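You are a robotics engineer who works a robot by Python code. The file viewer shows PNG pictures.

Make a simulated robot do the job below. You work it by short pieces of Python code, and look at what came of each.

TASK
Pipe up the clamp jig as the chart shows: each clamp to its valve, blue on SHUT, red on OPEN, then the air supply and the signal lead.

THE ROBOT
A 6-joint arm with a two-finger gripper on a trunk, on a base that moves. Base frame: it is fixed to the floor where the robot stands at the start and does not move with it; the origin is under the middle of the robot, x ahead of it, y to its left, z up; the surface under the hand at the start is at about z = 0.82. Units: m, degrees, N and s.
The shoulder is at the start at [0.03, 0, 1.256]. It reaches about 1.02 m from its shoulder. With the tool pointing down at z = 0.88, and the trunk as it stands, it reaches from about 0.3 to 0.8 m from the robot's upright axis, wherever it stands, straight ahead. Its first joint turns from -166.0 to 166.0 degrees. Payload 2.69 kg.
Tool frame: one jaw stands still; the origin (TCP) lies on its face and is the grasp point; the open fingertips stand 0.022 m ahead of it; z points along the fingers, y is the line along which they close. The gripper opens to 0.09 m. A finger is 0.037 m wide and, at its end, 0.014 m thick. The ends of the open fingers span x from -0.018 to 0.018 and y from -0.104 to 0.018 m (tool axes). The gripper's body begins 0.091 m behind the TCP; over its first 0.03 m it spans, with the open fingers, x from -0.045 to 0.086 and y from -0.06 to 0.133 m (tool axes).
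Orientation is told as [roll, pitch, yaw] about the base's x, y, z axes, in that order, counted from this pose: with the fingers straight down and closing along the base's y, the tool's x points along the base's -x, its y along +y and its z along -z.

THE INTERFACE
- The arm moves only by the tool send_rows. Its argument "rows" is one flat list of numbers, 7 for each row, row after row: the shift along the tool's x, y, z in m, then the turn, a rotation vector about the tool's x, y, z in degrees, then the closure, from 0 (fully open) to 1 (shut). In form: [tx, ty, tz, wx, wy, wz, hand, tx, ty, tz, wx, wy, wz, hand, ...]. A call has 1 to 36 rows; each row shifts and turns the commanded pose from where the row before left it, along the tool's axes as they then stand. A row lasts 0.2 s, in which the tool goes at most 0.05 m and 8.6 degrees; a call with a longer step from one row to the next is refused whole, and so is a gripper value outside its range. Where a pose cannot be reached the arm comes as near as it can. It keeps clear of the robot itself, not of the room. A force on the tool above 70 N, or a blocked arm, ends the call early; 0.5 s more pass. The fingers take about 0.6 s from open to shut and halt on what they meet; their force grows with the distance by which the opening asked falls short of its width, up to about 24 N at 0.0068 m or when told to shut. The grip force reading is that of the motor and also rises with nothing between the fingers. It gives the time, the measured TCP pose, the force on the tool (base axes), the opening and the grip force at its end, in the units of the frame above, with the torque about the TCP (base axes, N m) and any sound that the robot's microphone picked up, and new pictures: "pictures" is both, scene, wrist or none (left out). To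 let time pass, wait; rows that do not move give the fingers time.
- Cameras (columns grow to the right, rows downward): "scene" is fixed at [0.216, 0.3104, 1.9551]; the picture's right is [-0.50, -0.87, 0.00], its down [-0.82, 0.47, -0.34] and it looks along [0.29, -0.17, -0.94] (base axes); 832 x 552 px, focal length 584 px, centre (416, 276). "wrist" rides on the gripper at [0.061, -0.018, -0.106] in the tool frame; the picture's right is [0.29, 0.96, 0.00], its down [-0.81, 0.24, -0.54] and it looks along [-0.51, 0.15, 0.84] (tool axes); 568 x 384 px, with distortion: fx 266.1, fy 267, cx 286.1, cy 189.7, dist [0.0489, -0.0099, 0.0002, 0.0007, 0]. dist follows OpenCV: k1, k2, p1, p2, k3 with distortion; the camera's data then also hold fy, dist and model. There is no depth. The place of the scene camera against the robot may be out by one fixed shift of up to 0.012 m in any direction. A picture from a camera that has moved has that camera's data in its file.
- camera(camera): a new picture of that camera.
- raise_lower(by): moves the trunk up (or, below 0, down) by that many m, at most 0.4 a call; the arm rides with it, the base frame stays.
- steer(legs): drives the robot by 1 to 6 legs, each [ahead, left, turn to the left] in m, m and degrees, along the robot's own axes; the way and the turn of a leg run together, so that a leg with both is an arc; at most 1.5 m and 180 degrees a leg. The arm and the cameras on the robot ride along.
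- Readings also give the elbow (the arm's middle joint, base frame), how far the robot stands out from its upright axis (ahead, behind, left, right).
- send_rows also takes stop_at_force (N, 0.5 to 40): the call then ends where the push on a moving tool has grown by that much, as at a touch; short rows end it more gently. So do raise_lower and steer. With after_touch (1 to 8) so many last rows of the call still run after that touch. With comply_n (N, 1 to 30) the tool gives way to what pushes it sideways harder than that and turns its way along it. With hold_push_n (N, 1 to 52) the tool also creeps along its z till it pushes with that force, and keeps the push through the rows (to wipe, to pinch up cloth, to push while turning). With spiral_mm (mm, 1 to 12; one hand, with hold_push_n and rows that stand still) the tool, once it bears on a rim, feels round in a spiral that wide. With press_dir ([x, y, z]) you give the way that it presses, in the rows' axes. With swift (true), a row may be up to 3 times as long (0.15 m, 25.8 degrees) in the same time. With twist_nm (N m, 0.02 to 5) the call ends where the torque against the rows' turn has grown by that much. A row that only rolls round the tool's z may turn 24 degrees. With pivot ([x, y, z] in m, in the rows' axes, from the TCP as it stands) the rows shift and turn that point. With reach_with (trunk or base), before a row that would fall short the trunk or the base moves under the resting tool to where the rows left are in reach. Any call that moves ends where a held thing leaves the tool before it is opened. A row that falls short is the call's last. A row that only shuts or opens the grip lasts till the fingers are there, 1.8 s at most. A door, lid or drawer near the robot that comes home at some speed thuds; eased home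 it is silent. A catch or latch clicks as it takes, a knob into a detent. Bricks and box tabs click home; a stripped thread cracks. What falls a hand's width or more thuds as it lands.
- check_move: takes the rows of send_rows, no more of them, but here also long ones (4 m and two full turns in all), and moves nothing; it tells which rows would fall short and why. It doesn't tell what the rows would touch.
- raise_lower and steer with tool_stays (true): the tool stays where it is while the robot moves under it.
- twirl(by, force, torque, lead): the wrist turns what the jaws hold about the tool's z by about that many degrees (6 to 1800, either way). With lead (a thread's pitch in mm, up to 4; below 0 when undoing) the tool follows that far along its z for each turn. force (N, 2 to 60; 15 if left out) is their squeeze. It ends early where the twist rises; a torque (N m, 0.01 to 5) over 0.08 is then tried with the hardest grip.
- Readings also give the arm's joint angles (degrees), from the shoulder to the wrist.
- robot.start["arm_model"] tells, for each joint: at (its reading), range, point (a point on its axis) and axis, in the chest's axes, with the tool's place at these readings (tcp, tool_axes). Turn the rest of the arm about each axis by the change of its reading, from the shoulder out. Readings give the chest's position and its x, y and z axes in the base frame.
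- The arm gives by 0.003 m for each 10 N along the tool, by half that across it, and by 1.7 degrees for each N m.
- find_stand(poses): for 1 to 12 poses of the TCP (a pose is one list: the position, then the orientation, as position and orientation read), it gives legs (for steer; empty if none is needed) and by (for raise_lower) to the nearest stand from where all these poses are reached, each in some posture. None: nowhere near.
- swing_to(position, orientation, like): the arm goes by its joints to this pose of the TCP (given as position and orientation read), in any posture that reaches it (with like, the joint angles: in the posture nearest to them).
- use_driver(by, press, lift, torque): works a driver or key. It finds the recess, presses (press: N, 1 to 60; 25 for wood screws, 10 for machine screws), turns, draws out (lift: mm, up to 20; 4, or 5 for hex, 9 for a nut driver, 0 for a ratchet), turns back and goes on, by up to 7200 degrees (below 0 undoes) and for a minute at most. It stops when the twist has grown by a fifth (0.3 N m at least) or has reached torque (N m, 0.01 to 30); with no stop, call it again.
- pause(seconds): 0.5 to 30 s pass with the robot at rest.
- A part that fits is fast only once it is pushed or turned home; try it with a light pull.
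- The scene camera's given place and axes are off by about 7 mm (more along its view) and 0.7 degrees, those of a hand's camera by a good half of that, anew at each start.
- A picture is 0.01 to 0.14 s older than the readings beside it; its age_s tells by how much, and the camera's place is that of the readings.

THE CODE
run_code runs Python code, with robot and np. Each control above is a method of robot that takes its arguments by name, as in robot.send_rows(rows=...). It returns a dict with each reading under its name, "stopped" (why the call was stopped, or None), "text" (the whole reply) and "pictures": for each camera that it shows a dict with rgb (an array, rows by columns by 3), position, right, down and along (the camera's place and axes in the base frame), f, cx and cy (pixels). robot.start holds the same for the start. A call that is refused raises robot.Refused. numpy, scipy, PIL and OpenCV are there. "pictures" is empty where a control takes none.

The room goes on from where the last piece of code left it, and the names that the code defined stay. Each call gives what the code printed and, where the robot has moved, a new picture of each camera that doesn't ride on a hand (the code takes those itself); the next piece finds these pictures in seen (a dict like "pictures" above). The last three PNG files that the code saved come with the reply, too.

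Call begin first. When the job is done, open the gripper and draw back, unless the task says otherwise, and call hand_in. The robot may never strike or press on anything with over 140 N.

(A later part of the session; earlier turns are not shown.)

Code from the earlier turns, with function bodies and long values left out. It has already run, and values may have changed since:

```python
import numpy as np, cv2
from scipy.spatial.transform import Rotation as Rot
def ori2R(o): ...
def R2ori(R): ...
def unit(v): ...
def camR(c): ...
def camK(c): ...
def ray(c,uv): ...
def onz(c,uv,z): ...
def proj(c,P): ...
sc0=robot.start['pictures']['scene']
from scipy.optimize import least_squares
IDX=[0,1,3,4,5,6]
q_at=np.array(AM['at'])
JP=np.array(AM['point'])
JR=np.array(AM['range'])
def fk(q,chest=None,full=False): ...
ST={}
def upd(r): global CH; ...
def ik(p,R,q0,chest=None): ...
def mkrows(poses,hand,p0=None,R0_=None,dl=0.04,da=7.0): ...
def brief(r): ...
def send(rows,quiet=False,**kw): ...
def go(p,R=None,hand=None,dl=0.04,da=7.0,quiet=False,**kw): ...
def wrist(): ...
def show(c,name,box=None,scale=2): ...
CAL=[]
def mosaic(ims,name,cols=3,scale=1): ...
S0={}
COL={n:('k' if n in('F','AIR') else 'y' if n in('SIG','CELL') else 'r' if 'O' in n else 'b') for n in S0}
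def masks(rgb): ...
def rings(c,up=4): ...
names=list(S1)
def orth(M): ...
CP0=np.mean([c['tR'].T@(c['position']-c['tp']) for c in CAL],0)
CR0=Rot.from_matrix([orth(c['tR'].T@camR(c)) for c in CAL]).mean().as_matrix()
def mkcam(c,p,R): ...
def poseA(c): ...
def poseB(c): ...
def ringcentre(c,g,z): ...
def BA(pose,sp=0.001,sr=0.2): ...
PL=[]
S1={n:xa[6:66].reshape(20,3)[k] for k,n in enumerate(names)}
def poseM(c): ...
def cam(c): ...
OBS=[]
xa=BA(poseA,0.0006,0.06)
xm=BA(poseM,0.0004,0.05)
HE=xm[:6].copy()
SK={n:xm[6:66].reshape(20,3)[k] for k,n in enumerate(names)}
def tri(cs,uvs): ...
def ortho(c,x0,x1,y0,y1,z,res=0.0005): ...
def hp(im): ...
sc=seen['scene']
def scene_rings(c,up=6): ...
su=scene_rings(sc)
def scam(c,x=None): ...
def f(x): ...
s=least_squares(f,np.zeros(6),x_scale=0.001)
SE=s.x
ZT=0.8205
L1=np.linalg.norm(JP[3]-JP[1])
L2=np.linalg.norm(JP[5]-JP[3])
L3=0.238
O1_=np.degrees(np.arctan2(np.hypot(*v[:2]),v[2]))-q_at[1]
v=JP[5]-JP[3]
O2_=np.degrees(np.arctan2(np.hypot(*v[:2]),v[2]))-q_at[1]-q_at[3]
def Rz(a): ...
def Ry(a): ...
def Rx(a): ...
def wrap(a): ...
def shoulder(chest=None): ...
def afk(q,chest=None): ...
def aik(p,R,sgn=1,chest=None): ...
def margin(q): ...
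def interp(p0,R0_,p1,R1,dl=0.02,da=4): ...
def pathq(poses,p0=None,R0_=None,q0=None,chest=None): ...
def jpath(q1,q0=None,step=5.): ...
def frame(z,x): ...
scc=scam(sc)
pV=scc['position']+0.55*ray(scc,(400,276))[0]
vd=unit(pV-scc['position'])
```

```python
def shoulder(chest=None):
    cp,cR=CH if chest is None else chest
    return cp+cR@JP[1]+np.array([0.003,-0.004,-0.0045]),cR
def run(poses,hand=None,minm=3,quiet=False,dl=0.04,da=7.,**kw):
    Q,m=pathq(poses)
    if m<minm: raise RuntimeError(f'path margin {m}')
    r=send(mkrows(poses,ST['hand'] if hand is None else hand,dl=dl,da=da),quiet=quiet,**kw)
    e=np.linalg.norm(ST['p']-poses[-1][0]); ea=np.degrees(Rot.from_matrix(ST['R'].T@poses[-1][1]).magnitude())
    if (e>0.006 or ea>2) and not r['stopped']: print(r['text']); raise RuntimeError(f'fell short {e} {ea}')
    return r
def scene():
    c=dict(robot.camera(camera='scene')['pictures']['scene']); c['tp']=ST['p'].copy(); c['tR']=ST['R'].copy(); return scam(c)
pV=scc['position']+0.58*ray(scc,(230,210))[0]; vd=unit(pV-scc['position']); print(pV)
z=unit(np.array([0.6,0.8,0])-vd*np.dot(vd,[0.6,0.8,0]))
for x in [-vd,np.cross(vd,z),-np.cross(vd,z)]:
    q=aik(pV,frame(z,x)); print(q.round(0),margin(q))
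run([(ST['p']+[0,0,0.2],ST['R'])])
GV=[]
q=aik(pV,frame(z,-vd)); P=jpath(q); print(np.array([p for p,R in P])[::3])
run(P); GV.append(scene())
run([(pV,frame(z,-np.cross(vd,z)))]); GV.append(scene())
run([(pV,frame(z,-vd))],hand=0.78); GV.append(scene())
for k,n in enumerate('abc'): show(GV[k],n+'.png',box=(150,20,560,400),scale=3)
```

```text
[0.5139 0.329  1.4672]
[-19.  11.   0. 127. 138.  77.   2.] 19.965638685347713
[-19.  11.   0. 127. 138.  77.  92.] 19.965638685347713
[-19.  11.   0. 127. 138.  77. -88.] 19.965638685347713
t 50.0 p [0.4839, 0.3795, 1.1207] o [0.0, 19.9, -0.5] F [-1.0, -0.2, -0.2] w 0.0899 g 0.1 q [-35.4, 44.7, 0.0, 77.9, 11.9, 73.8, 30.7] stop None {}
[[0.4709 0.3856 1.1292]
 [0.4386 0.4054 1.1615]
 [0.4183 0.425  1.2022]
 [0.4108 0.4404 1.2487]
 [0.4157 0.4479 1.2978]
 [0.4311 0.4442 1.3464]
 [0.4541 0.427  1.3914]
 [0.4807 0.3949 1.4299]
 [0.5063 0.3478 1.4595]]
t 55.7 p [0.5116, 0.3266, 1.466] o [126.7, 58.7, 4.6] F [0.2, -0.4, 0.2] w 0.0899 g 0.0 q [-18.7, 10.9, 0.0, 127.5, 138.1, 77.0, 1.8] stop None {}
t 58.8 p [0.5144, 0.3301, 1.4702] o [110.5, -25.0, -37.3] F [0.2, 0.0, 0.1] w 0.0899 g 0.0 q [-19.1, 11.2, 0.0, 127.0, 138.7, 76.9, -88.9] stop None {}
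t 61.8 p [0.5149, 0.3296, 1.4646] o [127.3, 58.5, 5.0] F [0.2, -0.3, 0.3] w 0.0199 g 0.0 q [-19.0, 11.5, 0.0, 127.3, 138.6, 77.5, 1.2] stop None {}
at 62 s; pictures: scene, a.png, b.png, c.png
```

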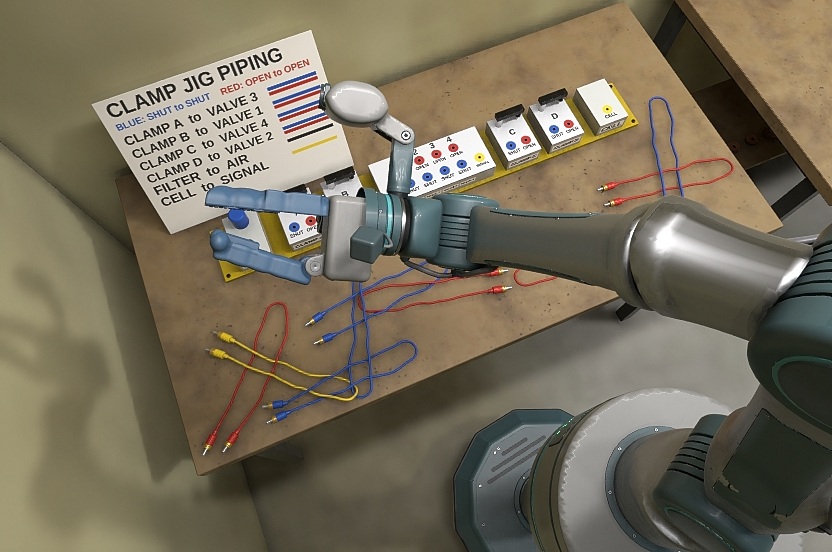

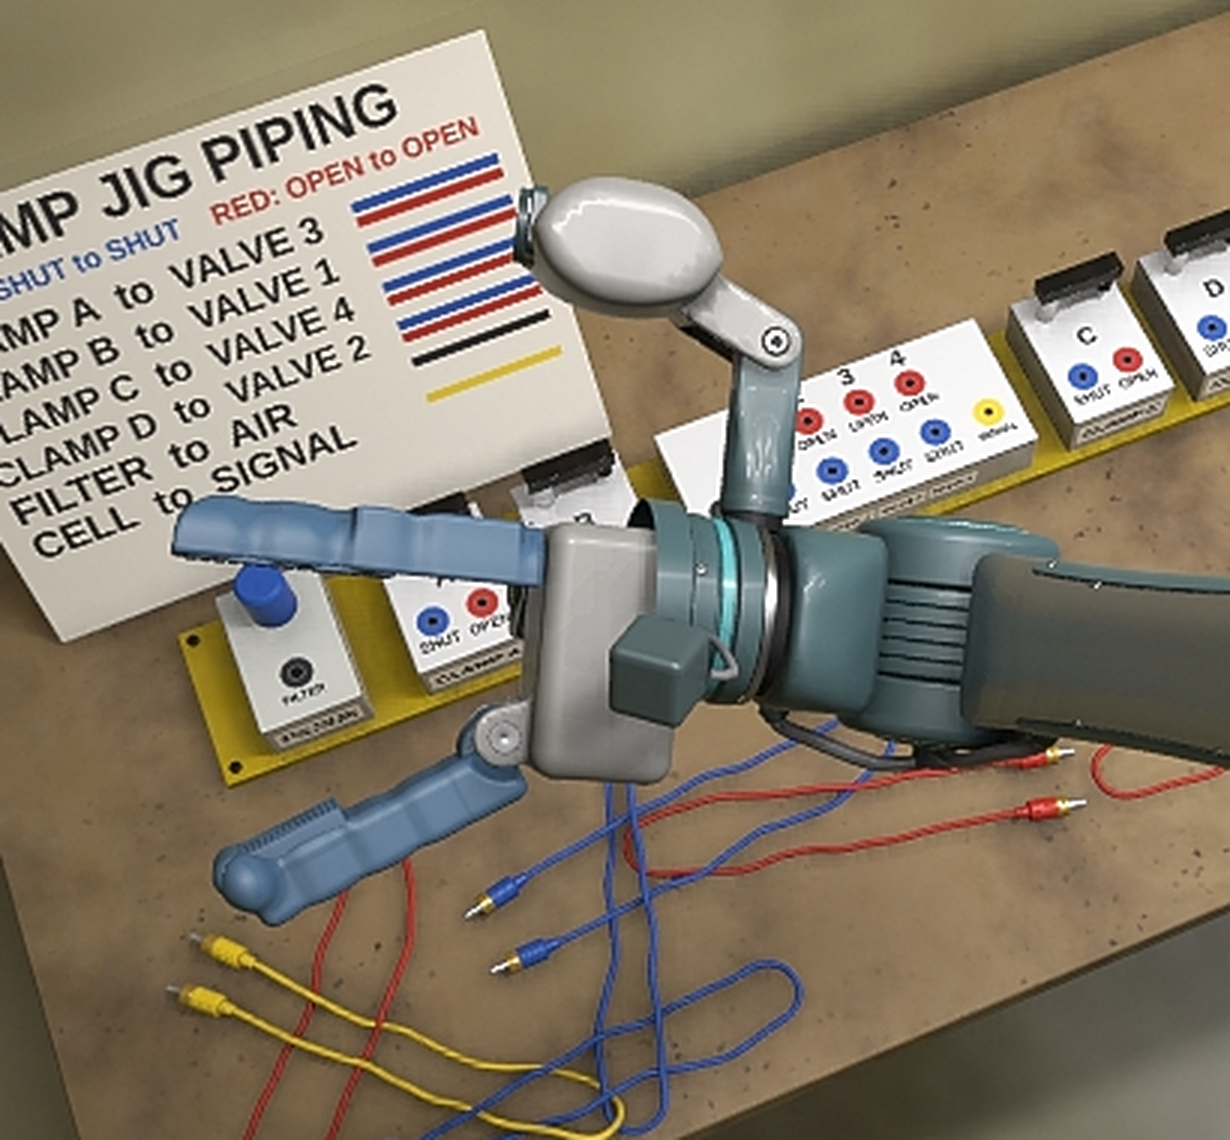

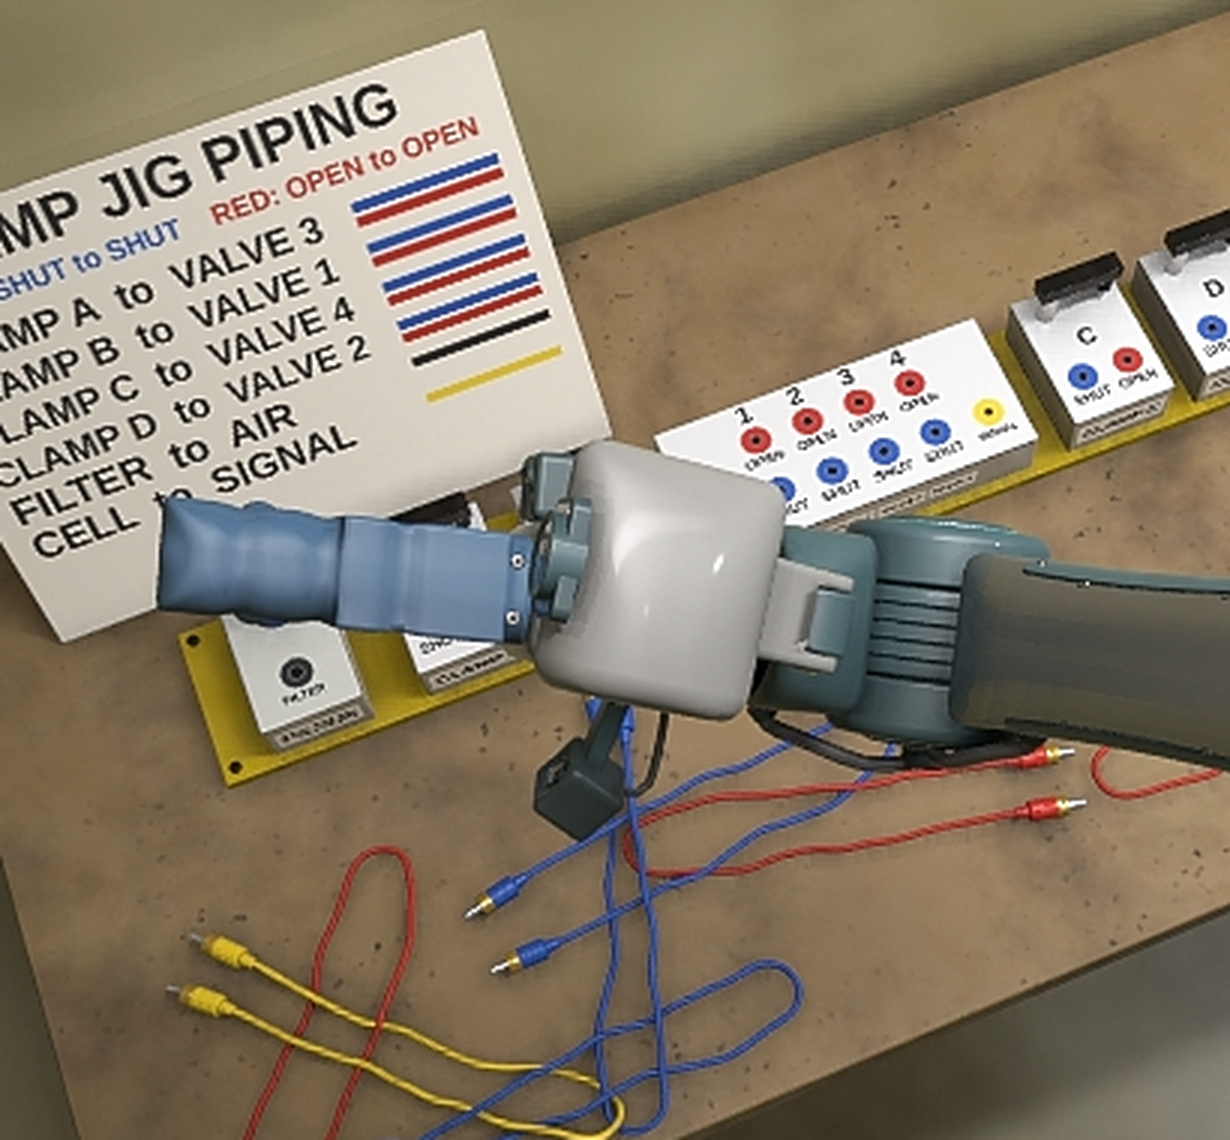

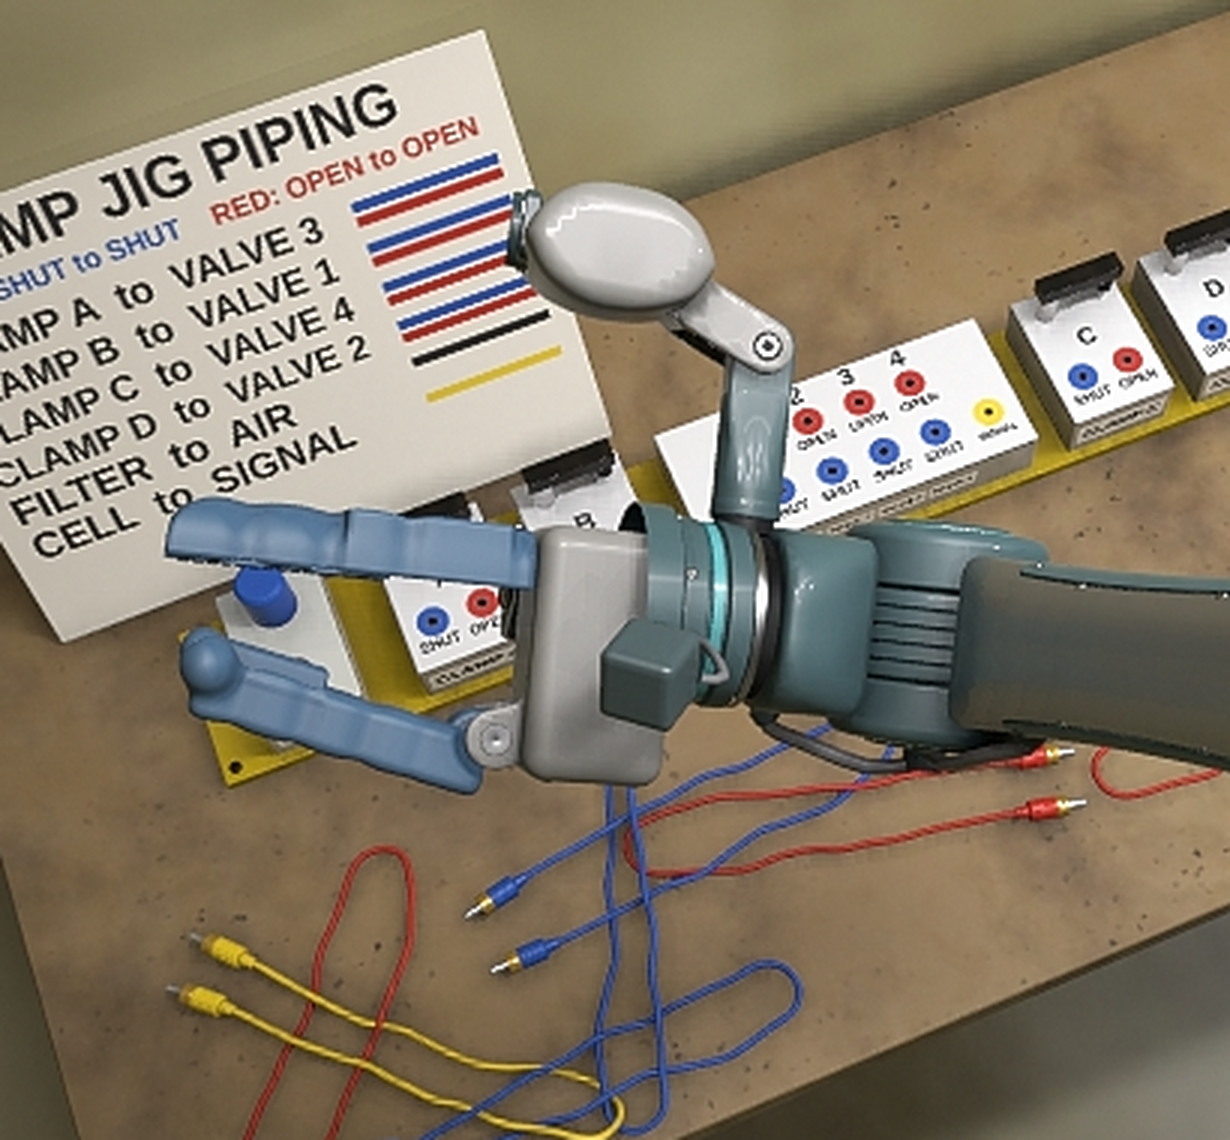

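```python
def grip(h,n=1,quiet=False): return send([[0,0,0,0,0,0,h]]*n,quiet=quiet)
def plane_view(c,o,ex,ey,xr,yr,res=0.0002,grid=0.01):
    xs=np.arange(xr[0],xr[1],res); ys=np.arange(yr[0],yr[1],res)
    X,Y=np.meshgrid(xs,ys)
    P=o+X.reshape(-1,1)*ex+Y.reshape(-1,1)*ey
    uv=proj(c,P); uv[((P-c['position'])@c['along'])<0.01]=-10
    uv=uv.reshape(X.shape+(2,)).astype(np.float32)
    im=cv2.remap(c['rgb'],uv[...,0],uv[...,1],cv2.INTER_CUBIC)
    if grid:
        ov=im.copy()
        for g in np.arange(np.ceil(xr[0]/grid),xr[1]/grid):
            x=int(round((g*grid-xr[0])/res)); cv2.line(ov,(x,0),(x,im.shape[0]),(255,0,255) if g==0 else (0,255,0),1)
        for g in np.arange(np.ceil(yr[0]/grid),yr[1]/grid):
            y=int(round((g*grid-yr[0])/res)); cv2.line(ov,(0,y),(im.shape[1],y),(255,0,255) if g==0 else (0,255,0),1)
        im=cv2.addWeighted(im,0.65,ov,0.35,0)
        for g in np.arange(np.ceil(xr[0]/grid),xr[1]/grid): cv2.putText(im,str(int(round(g*grid*1000))),(int((g*grid-xr[0])/res)+2,14),0,0.45,(255,255,255),1)
        for g in np.arange(np.ceil(yr[0]/grid),yr[1]/grid): cv2.putText(im,str(int(round(g*grid*1000))),(2,int((g*grid-yr[0])/res)-2),0,0.45,(255,255,255),1)
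    return im
grip(0.825,2); g3=scene(); w3=wrist()
R=g3['tR']; show(plane_view(g3,g3['tp']+0.015*R[:,0],R[:,2],R[:,1],(-0.2,0.04),(-0.08,0.15),res=0.0002),'a.png',scale=1)
run([(pV,frame(z,np.cross(vd,z)))]); g4=scene()
R=g4['tR']; show(plane_view(g4,g4['tp']-0.02*R[:,1],R[:,2],R[:,0],(-0.26,0.04),(-0.08,0.11),res=0.0002),'b.png',scale=1)
show(w3,'c.png',scale=2.5)
```

```text
t 62.5 p [0.514, 0.3287, 1.4648] o [127.3, 58.7, 4.9] F [-0.2, -1.2, 0.4] w 0.0158 g 0.0 q [-19.0, 11.5, 0.0, 127.2, 138.6, 77.2, 1.5] stop None {}
t 65.7 p [0.5151, 0.3286, 1.4685] o [-110.6, 25.0, 143.2] F [-0.3, 0.1, -0.5] w 0.0158 g 0.1 q [-18.8, 11.5, 0.0, 126.8, 138.2, 77.5, 91.4] stop None {}
at 66 s; pictures: scene, a.png, b.png, c.png
```

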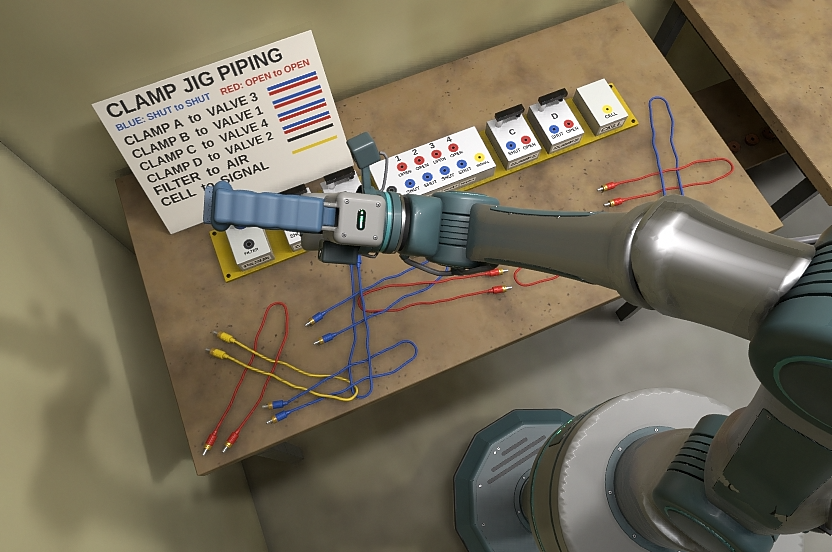

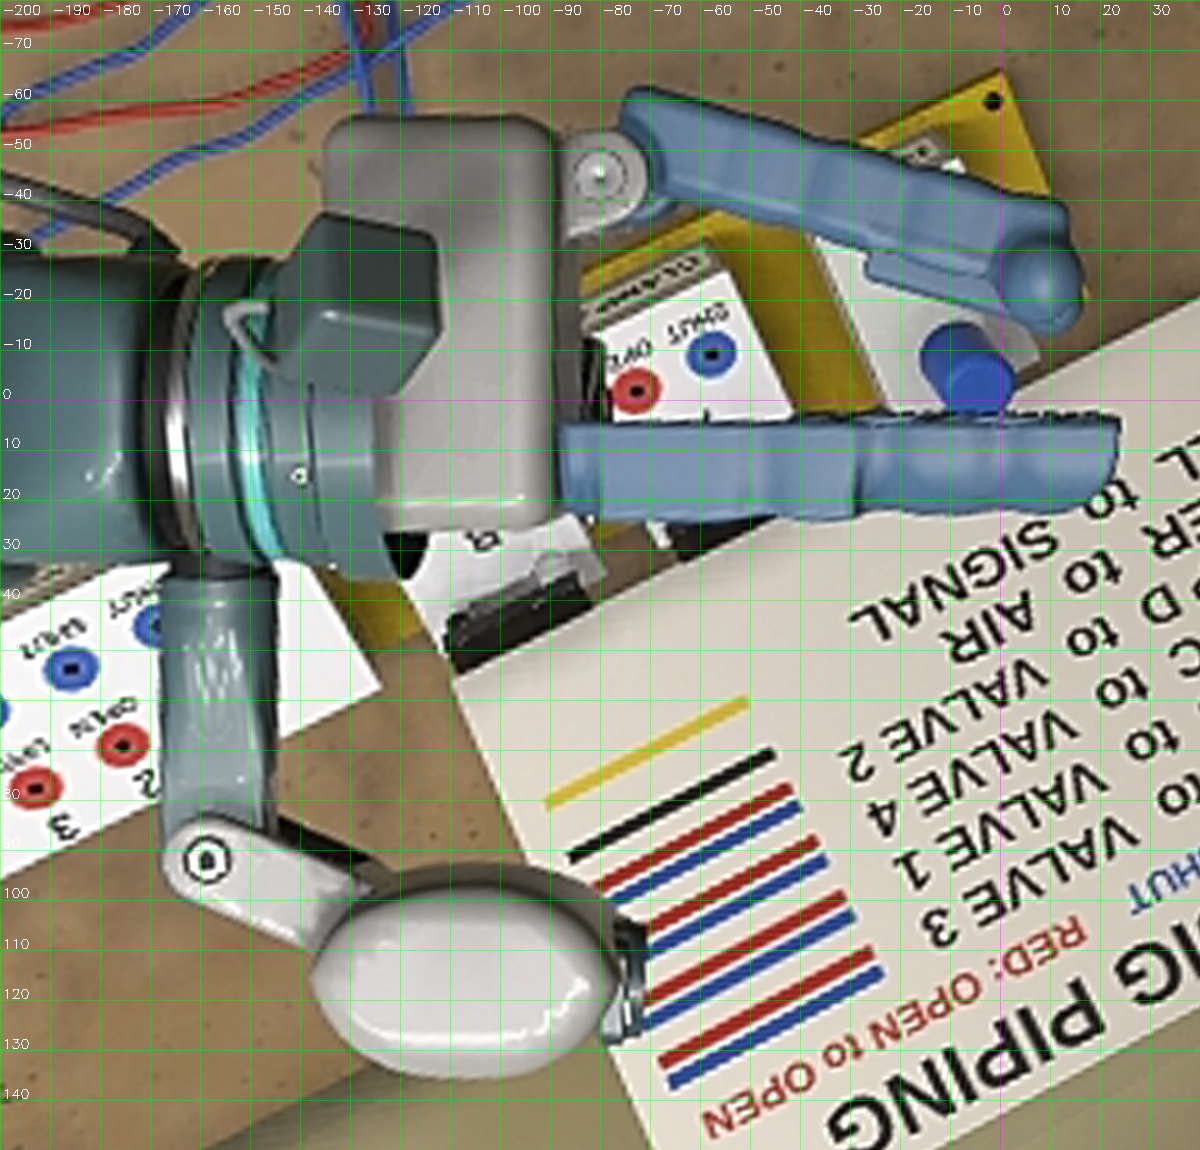

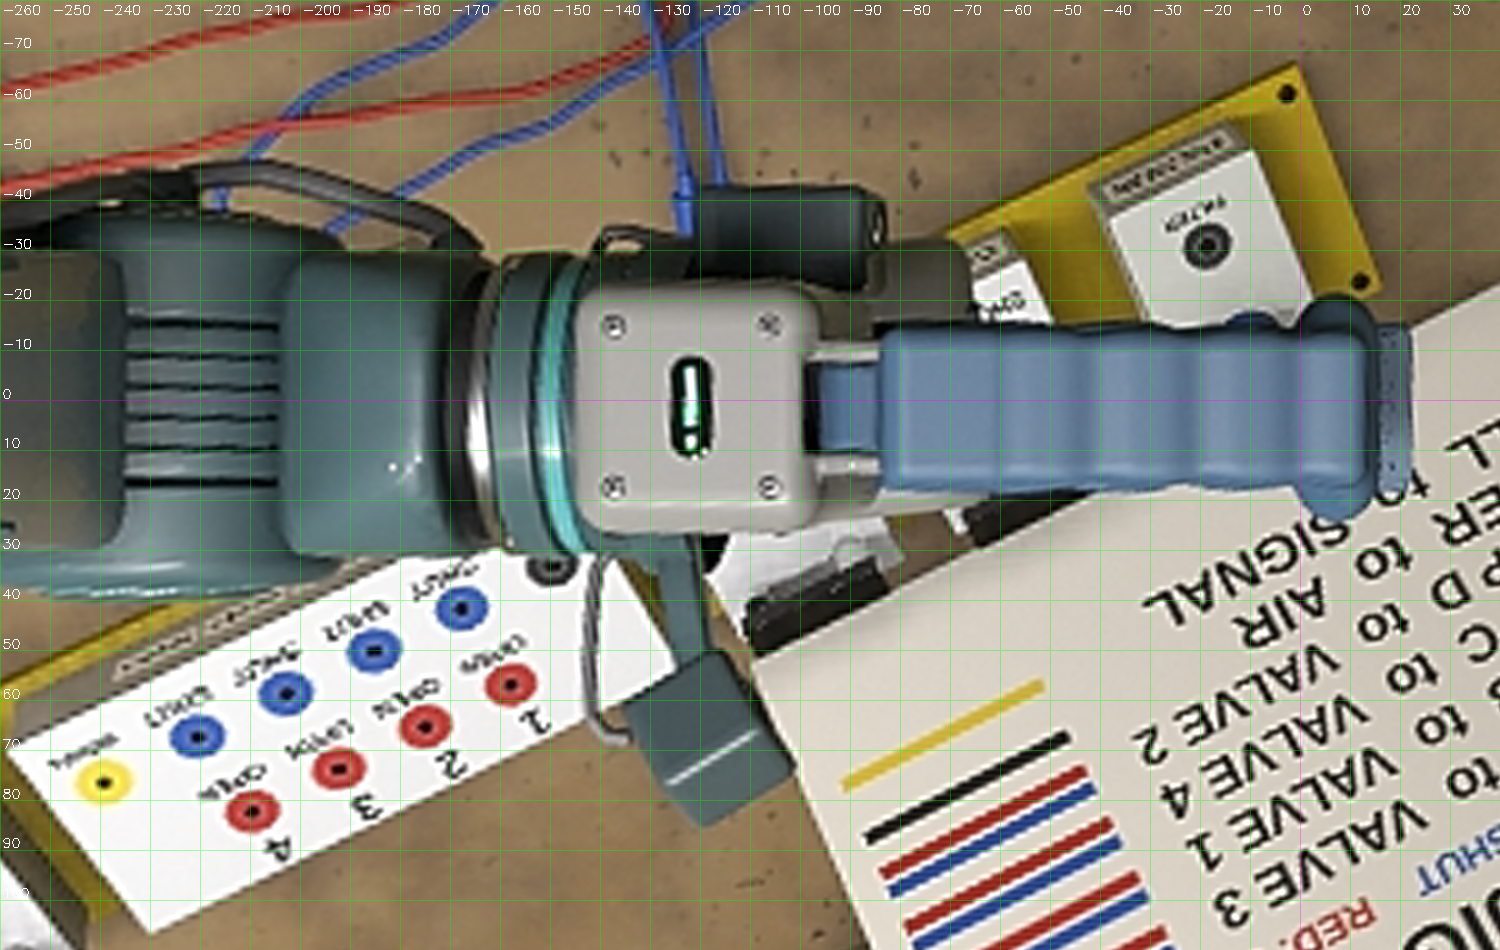

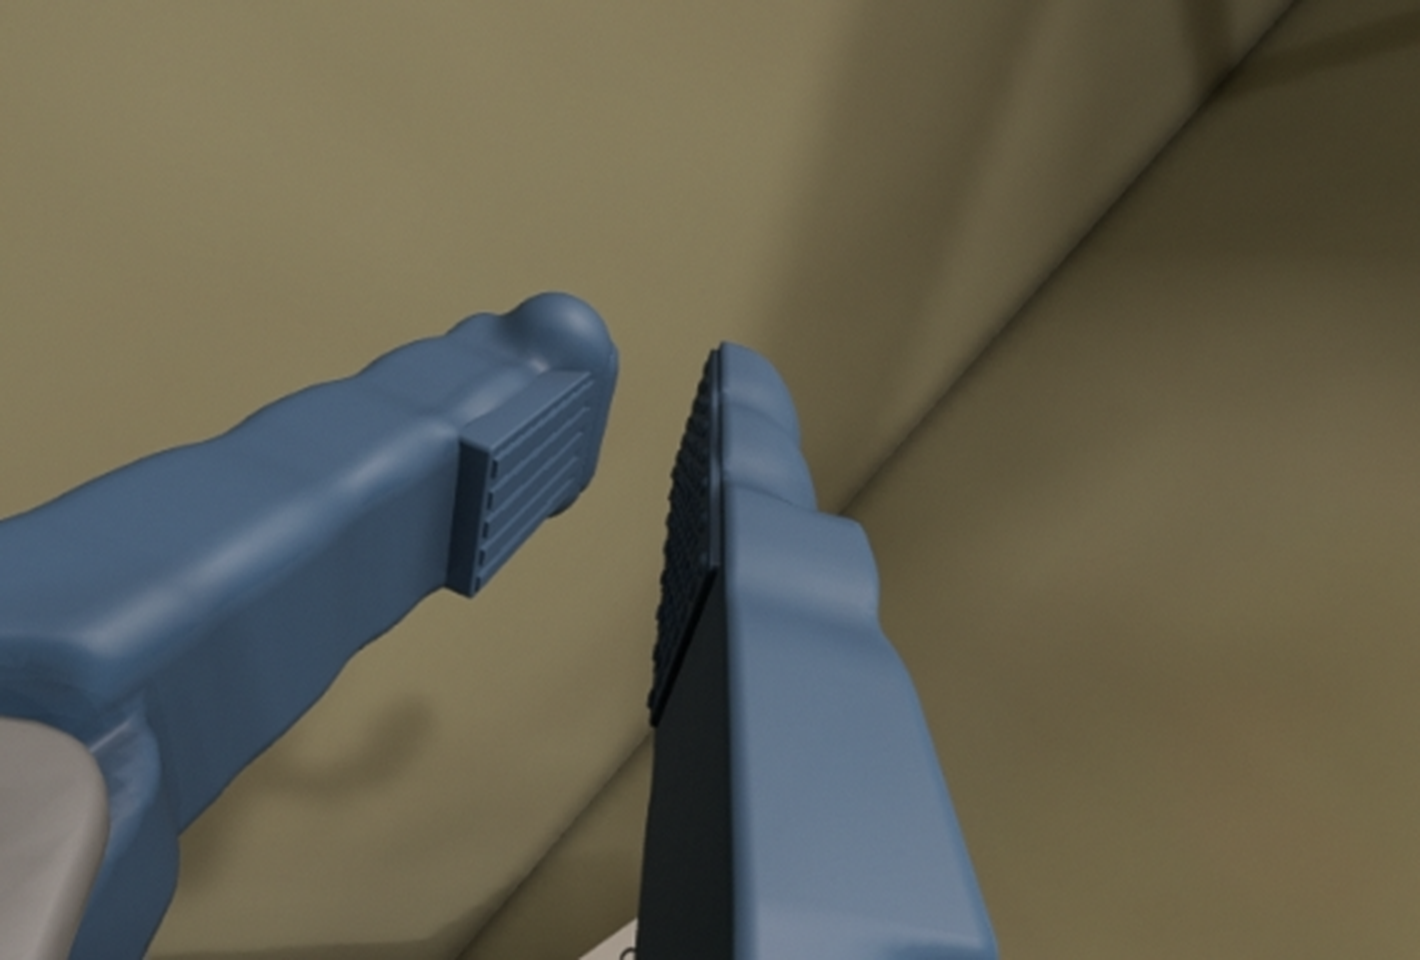

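```python
def Rpick(az,rho=0.,th=0.):
    a=np.array([np.cos(np.radians(az)),np.sin(np.radians(az)),0])
    return frame([0,0,-1],-a)@Rx(rho)@Ry(th)
def jgo(p,R,sgn=1,hand=None,zmin=0.93,quiet=False):
    q=aik(np.array(p,float),R,sgn)
    if margin(q)<3: raise RuntimeError(f'bad target {q}')
    P=jpath(q); zm=min(x[0][2] for x in P)
    if zm<min(zmin,p[2]-0.002,ST['p'][2]-0.002): raise RuntimeError(f'dips to {zm}')
    return run(P,hand=hand,quiet=quiet)
print(onz(scc,(647,221),ZT+0.0085),onz(scc,(655,237),ZT+0.0085))
jgo([0.45,-0.30,1.10],Rpick(-97),hand=0.5)
run([(np.array([0.42,-0.36,0.92]),Rpick(-97,0,0))]); c1=wrist()
run([(np.array([0.415,-0.36,0.875]),Rpick(-97,0,0))]); c2=wrist()
mosaic([c1,c2],'a.png',cols=2,scale=1.5)
```

```text
[ 0.424  -0.3953  0.829 ] [ 0.3859 -0.3864  0.829 ]
t 72.6 p [0.4477, -0.3002, 1.0963] o [-0.1, 0.3, -96.9] F [-0.3, -0.9, 0.0] w 0.0457 g 0.0 q [35.7, 29.2, 0.0, 109.3, 0.3, 41.6, 61.0] stop None {}
t 74.8 p [0.4206, -0.3627, 0.9225] o [-0.1, -0.2, -97.0] F [-0.4, -0.6, 0.4] w 0.0457 g 0.1 q [42.8, 50.2, 0.0, 105.2, -0.4, 24.4, 54.5] stop None {}
t 75.7 p [0.4139, -0.3593, 0.8743] o [-0.1, -0.1, -97.0] F [0.0, -0.6, 0.8] w 0.0457 g 0.0 q [43.1, 55.5, 0.0, 104.5, -0.4, 19.7, 54.3] stop None {}
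at 76 s; pictures: scene, a.png
```

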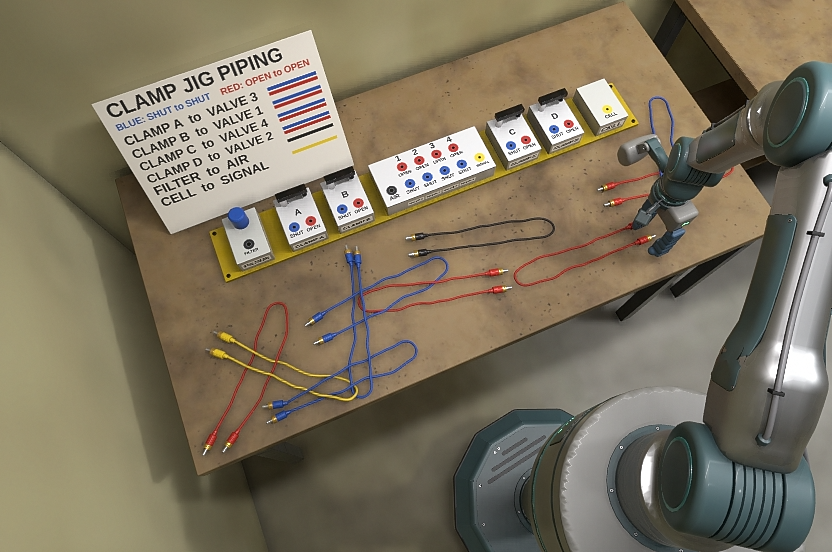

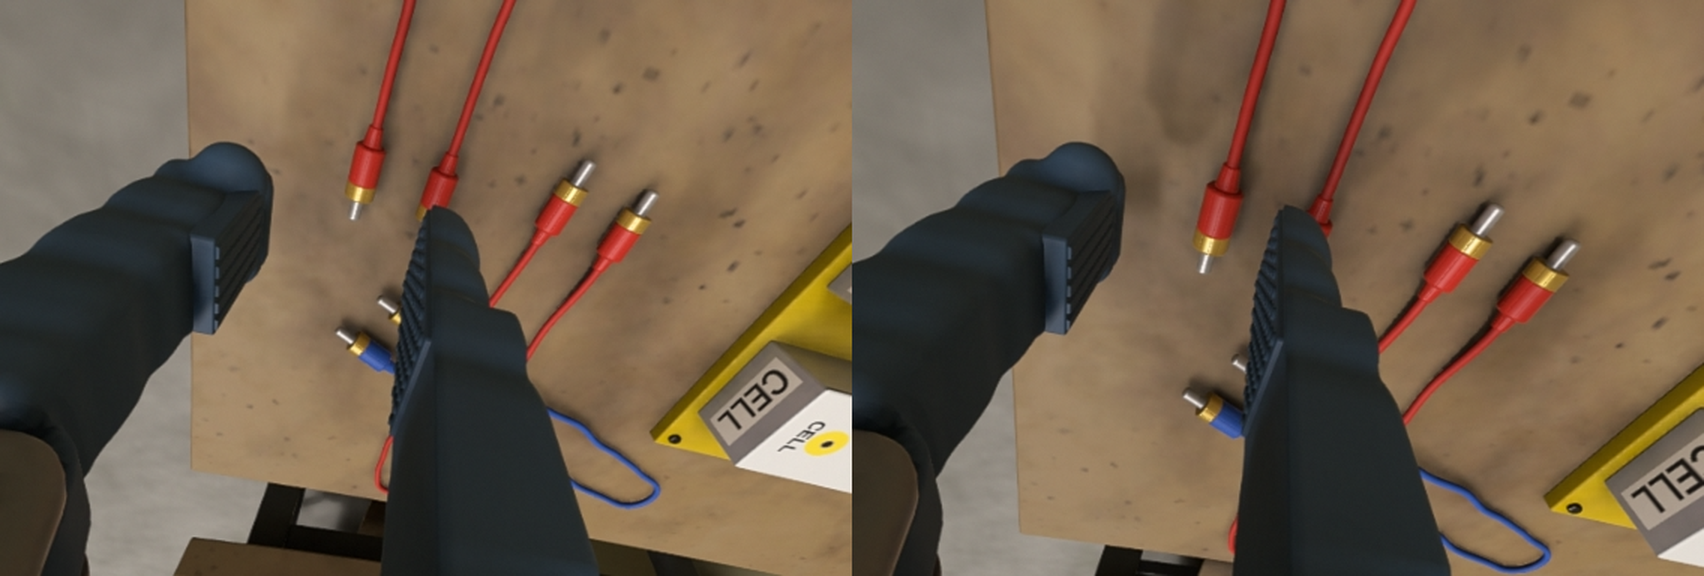

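```python
from scipy.spatial import ConvexHull
from scipy.special import erf
DIM=dict(Lp=0.013,rp=0.0036,Lc=0.008,rc=0.0085,Lb=0.027,rb=0.008)
ANG=np.linspace(0,2*np.pi,24,endpoint=False)
def parts(D): return [(0,D['Lp'],D['rp'],D['rp'],1),(-D['Lc'],0,D['rc'],D['rc'],2),(-D['Lb'],-D['Lc'],D['rb'],D['rb'],3),(-D['Lb']-0.008,-D['Lb'],0.0034,0.0045,3),(-D['Lb']-0.018,-D['Lb']-0.008,0.0026,0.0026,3)]
def hulls(c,o,a,D):
    u=unit(np.cross(a,c['position']-o)); v=np.cross(a,u); circ=np.outer(np.cos(ANG),u)+np.outer(np.sin(ANG),v)
    sc_=np.dot(c['position']-o,a); out=[]
    for s0,s1,r0,r1,lab in sorted(parts(D),key=lambda t:-max(t[0]-sc_,sc_-t[1],0)):
        uv=proj(c,np.r_[o+s0*a+r0*circ,o+s1*a+r1*circ]); out.append((ConvexHull(uv),lab))
    return out
def render(c,o,a,D,px,sig=0.75):
    W=np.zeros((len(px),4)); W[:,0]=1
    for h,lab in hulls(c,o,a,D):
        sd=(px@h.equations[:,:2].T+h.equations[:,2]).max(1)
        al=0.5*(1-erf(sd/sig/1.414))
        if lab==3:
            add=np.clip(al-W[:,3],0,1); rest=1-W[:,3]
            W[:,:3]*=np.where(rest>1e-6,1-add/np.maximum(rest,1e-6),0)[:,None]; W[:,3]+=add
        else:
            W*=(1-al)[:,None]; W[:,lab]+=al
    return W
def feat(rgb):
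    s=rgb.sum(1)+12
    return np.c_[(rgb[:,0]-rgb[:,2])/s,(rgb[:,0]+rgb[:,2]-2*rgb[:,1])/s/1.7,0.06*np.log(s)]
def prep(c,o,a,D,pad,valid=None):
    hs=hulls(c,o,a,D); P=np.vstack([h.points for h,l in hs])
    H,Wd=c['rgb'].shape[:2]
    x0,y0=np.maximum(P.min(0)-pad,0).astype(int); x1,y1=np.minimum(P.max(0)+pad+1,[Wd,H]).astype(int)
    X,Y=np.meshgrid(np.arange(x0,x1),np.arange(y0,y1)); px=np.c_[X.ravel(),Y.ravel()].astype(float)
    sd=np.min([(px@h.equations[:,:2].T+h.equations[:,2]).max(1) for h,l in hs],0)
    # cut off along the cable
    e0=proj(c,o-a*(D['Lb']+0.008)); e1=proj(c,o); t=unit(e1-e0)
    m=(sd<pad)&((px-e0)@t>0)
    if valid is not None: m&=valid[Y.ravel(),X.ravel()]
    px=px[m]; return px,c['rgb'][px[:,1].astype(int),px[:,0].astype(int)].astype(float)
def cols(W,rgb):
    C=np.zeros((4,3))
    for k in range(4):
        m=W[:,k]>min(0.9,W[:,k].max()-0.05); C[k]=np.median(rgb[m],0)
    return C
def fitplug(cs,par,x0,valids=None,prior=None,sigs=(2.5,1.3,0.75,0.75),scale=None):
    x=np.array(x0,float); valids=valids or [None]*len(cs)
    for sig in sigs:
        o,a,D=par(x); data=[]
        for c,vm in zip(cs,valids):
            px,rgb=prep(c,o,a,D,3+2*sig,vm); C=cols(render(c,o,a,D,px,0.5),rgb)
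            if sig>0.8:
                bl=cv2.GaussianBlur(c['rgb'].astype(np.float32),(0,0),np.sqrt(sig**2-0.56)); rgb=bl[px[:,1].astype(int),px[:,0].astype(int)]
            data.append((c,px,feat(rgb),C))
        def f(x):
            o,a,D=par(x); r=[(feat(render(c,o,a,D,px,sig)@C)-F).ravel()/0.05 for c,px,F,C in data]
            if prior is not None: r.append(prior(x))
            return np.concatenate(r)
        s=least_squares(lambda d:f(x+d),np.zeros(len(x)),loss='soft_l1',max_nfev=15,jac=lambda d:np.stack([(f(x+d+0.02*e)-f(x+d-0.02*e))/0.04 for e in np.eye(len(x))],1))
        x=x+s.x
    return x,s.cost/len(s.fun)
def overlay(c,o,a,D=None,size=45,scale=6,extra=()):
    D=D or DIM
    m=proj(c,o-0.008*a); x0,y0=(m-size).astype(int)
    M=np.array([[scale,0,(-x0+0.5)*scale-0.5],[0,scale,(-y0+0.5)*scale-0.5]],float)
    im=cv2.warpAffine(c['rgb'],M,(2*size*scale,2*size*scale),flags=cv2.INTER_CUBIC)
    for h,l in hulls(c,o,a,D):
        P=h.points[h.vertices]@M[:,:2].T+M[:,2]; cv2.polylines(im,[(P*16).astype(np.int32)],True,(0,255,0),1,cv2.LINE_AA,4)
    for P in extra:
        P=proj(c,P)@M[:,:2].T+M[:,2]; cv2.polylines(im,[(P*16).astype(np.int32)],True,(0,255,255),1,cv2.LINE_AA,4)
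    return im
def azv(az,el=0): az,el=np.radians([az,el]); return np.array([np.cos(az)*np.cos(el),np.sin(az)*np.cos(el),np.sin(el)])
C1,C2=cam(c1),cam(c2)
ims=[]
for (u1,u2) in [(((360,200),(372,140)),((1208-852,255),(1222-852,185))),(((575,183),(545,228)),((1476-852,230),(1440-852,285))),(((640,211),(610,255)),((1553-852,263),(1517-852,315)))]:
    A=onz(C2,np.array(u2[0])/1.5,ZT+0.0085); B=onz(C2,np.array(u2[1])/1.5,ZT+0.0085); az=np.degrees(np.arctan2(*(A-B)[1::-1]))
    par=lambda x:(x[:3]/1000,azv(x[3],x[4]),dict(zip(DIM,x[5:]/1000)))
    x,cost=fitplug([C1,C2],par,np.r_[A*1000,az,0,np.array(list(DIM.values()))*1000],prior=lambda x:(x[5:]-np.array(list(DIM.values()))*1000)/1)
    print(x.round(2),cost); ims+= [overlay(C2,*par(x))]
mosaic(ims,'a.png')
```

```text
[ 392.13 -374.79  830.43  -99.84   -0.53   12.88    2.71    7.79    7.09   25.76    7.09] 0.2240968133110591
[ 499.47 -352.07  828.34   74.28   -0.5    12.42    2.83    7.83    7.38   26.09    7.24] 0.19255844164665734
[ 537.65 -361.89  827.64   76.74   -0.68   12.33    2.87    8.05    7.34   26.23    7.2 ] 0.2093513100231735
at 76 s; pictures: a.png
```

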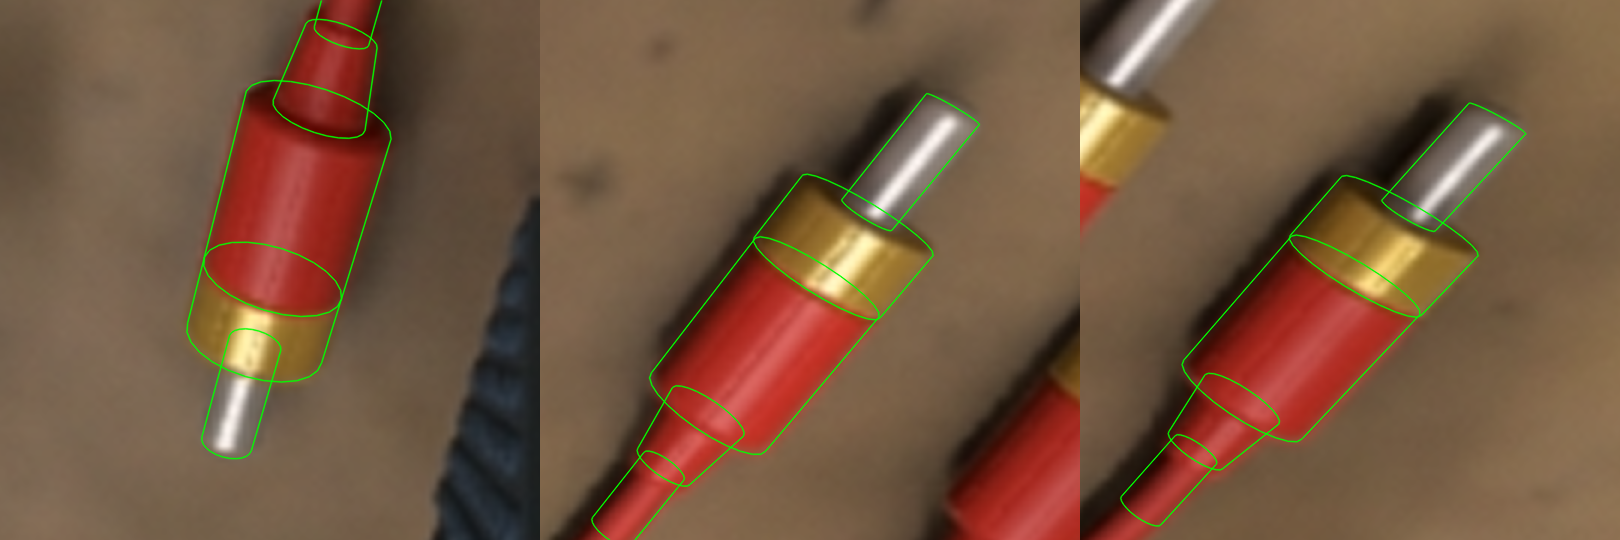

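```python
DIM=dict(Lp=0.0127,rp=0.0029,Lc=0.008,rc=0.0074,Lb=0.026,rb=0.0072)
ZP=0.828
def fit_table(cs,o,az,z=None,valids=None):
    z=ZP if z is None else z
    par=lambda x:(np.array([x[0]/1000,x[1]/1000,z]),azv(x[2]),DIM)
    x,cost=fitplug(cs,par,[o[0]*1000,o[1]*1000,az],valids=valids)
    return par(x)[0],x[2],cost
o,az,cost=fit_table([C2],[0.392,-0.3748],-99.8); print(o,az,cost)
XF=-0.0245
def pickpose(o,az,rho=-8,gap=0.002,up=0.0):
    R=Rpick(az,rho)
    h=0.0075/np.tan(np.radians((90+rho)/2))
    p=o-R@np.array([XF,-0.0073,0.022-h])
    left=np.cross([0,0,1],azv(az))
    return p+left*gap+[0,0,up],R
def here():
    r=upd(robot.send_rows(rows=[0,0,0,0,0,0,ST['hand']])); return r
def fine(p,R,tol=0.0008,n=3,dl=0.01,**kw):
    for i in range(n):
        r=run([(p,R)],quiet=True,dl=dl,**kw)
        if r['stopped'] or np.linalg.norm(ST['p']-p)<tol: break
    return r
def hw(w): return float(np.clip(1-w/0.0905,0,1))
p,R=pickpose(o,az,up=0.022); print(p)
run([(p+[0,0,0.01],R)],hand=hw(0.022)); fine(p,R); c3=wrist()
print(ST['p']-p, poseM(c3)[0]-p)
o2,az2,cost=fit_table([cam(c3)],o,az); print(o2,az2,cost)
show(c3,'a.png',box=(150,60,400,280),scale=4)
```

```text
[ 0.3919 -0.376   0.828 ] -99.89341404444957 0.2582387058110745
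[ 0.4033 -0.3532  0.8643]
t 77.4 p [0.4035, -0.3534, 0.8738] o [8.0, 0.2, -100.1] F [-1.1, 0.6, 0.1] w 0.0216 g 0.0 q [45.6, 53.7, 0.0, 111.7, 31.2, 9.2, 23.9] stop None {}
[-0.0003  0.0005 -0.0011] [-0.0009  0.0009 -0.001 ]
[ 0.3924 -0.3761  0.828 ] -99.69074083312485 0.300711826290949
at 79 s; pictures: scene, a.png
```

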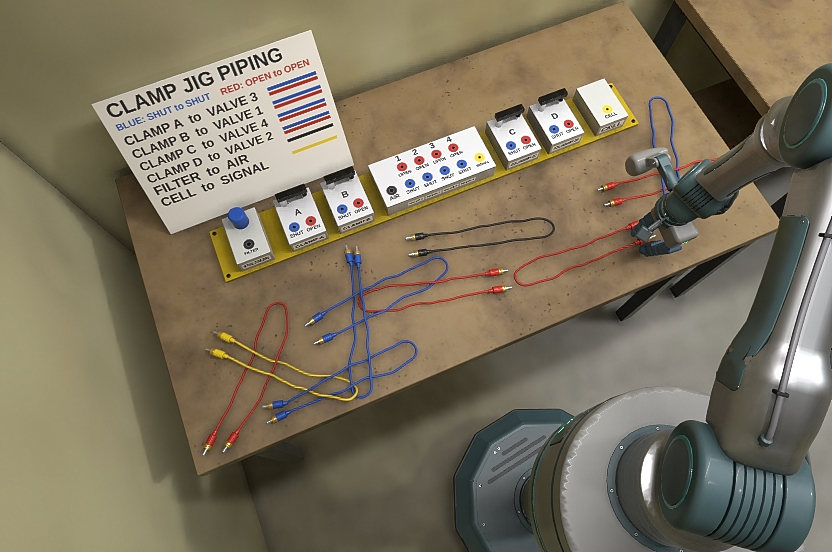

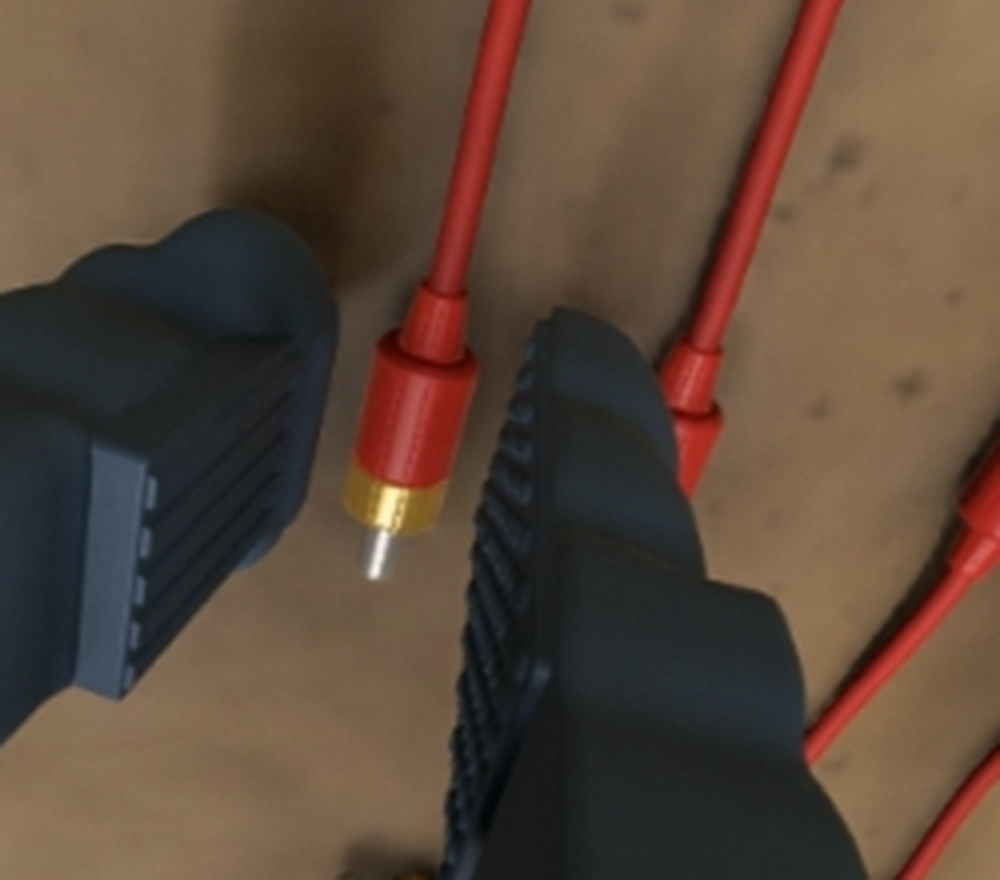

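```python
run([(ST['p']+[0,0,0.10],Rpick(az,0))])
r=upd(robot.raise_lower(by=-0.2,tool_stays=True)); print(r['text'])
p,R=pickpose(o2,az2,up=0.02)
run([(p+[0,0,0.01],R)]); fine(p,R); c3=wrist()
print(ST['p']-p, poseM(c3)[0]-p)
o2,az2,cost=fit_table([cam(c3)],o,az); print(o2,az2,cost)
p,R=pickpose(o2,az2,up=0.004)
r=run([(p,R)],dl=0.003,stop_at_force=4); c4=wrist()
r=run([(p-[0,0,0.008],R)],dl=0.001,stop_at_force=3); c5=wrist(); print(r['text']); print(p)
mosaic([c4['rgb'][60:280,150:400],c5['rgb'][60:280,150:400]],'a.png',cols=2,scale=3)
```

```text
t 80.3 p [0.4002, -0.3534, 0.9646] o [0.2, 0.0, -99.7] F [-0.4, -0.1, -0.2] w 0.021 g 0.1 q [43.7, 43.5, 0.0, 110.6, 0.1, 25.5, 55.9] stop None {}
clock: 83.8
position: [0.4015, -0.3529, 0.9641]
orientation: [0.2, 0.1, -99.7]
force: [-0.1, 0.5, -0.1]
wrist_torque: [0.02, -0.01, 0.0]
width: 0.0214
gripper_force: 0.0
joint angles: [43.7, 23.2, 0.0, 106.8, 0.2, 49.7, 55.9]
elbow: [0.1715, -0.1349, 1.4153]
trunk travel left (down, up): [-0.125, 0.415]
robot x, y, heading: [-0.0022, -0.0021, 0.0]
stands out: [0.545, 0.27, 0.27, 0.429]
chest position: [0.0035, -0.0022, 1.0555]
chest axes: [[1.0, 0.0, -0.0022], [0.0, 1.0, 0.0016], [0.0022, -0.0016, 1.0]]
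t 84.8 p [0.4032, -0.3546, 0.8717] o [7.9, 0.0, -99.5] F [-1.0, 1.1, -0.1] w 0.0214 g 0.0 q [45.7, 29.5, 0.0, 115.0, 9.5, 29.3, 46.0] stop None {}
[-0.0006  0.0004  0.001 ] [-0.0009  0.0008  0.0011]
[ 0.3918 -0.3764  0.828 ] -99.47001345367752 0.29208425859173304
t 88.4 p [0.4036, -0.3505, 0.8462] o [8.2, 0.5, -99.7] F [0.0, 0.1, 0.0] w 0.0214 g 0.1 q [45.7, 32.3, 0.0, 115.4, 11.8, 26.2, 43.6] stop None {}
t 90.3 p [0.4029, -0.3555, 0.8418] o [7.9, 0.1, -99.6] F [-0.4, 0.7, 2.8] w 0.0214 g 0.1 q [45.7, 32.9, 0.0, 115.2, 11.0, 25.7, 44.3] stop stopped in row 7: the force on the tool changed by as much as was asked; the commanded pose now lies on the row's line, as far along as the tool got {}
clock: 90.3
position: [0.4029, -0.3555, 0.8418]
orientation: [7.9, 0.1, -99.6]
force: [-0.4, 0.7, 2.8]
wrist_torque: [0.0, -0.01, 0.02]
width: 0.0214
gripper_force: 0.1
joint angles: [45.7, 32.9, 0.0, 115.2, 11.0, 25.7, 44.3]
elbow: [0.2075, -0.1792, 1.3746]
joints allow a turn about the tool's z of: [130.0, -210.0]
trunk travel left (down, up): [-0.126, 0.414]
robot x, y, heading: [-0.0022, -0.0021, 0.0]
stands out: [0.536, 0.27, 0.27, 0.428]
chest position: [0.0035, -0.0023, 1.0555]
chest axes: [[1.0, 0.0, -0.0022], [0.0, 1.0, 0.0017], [0.0022, -0.0017, 1.0]]
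stopped in row 7: the force on the tool changed by as much as was asked; the commanded pose now lies on the row's line, as far along as the tool got
[ 0.4031 -0.3535  0.8463]
at 90 s; pictures: scene, a.png
```

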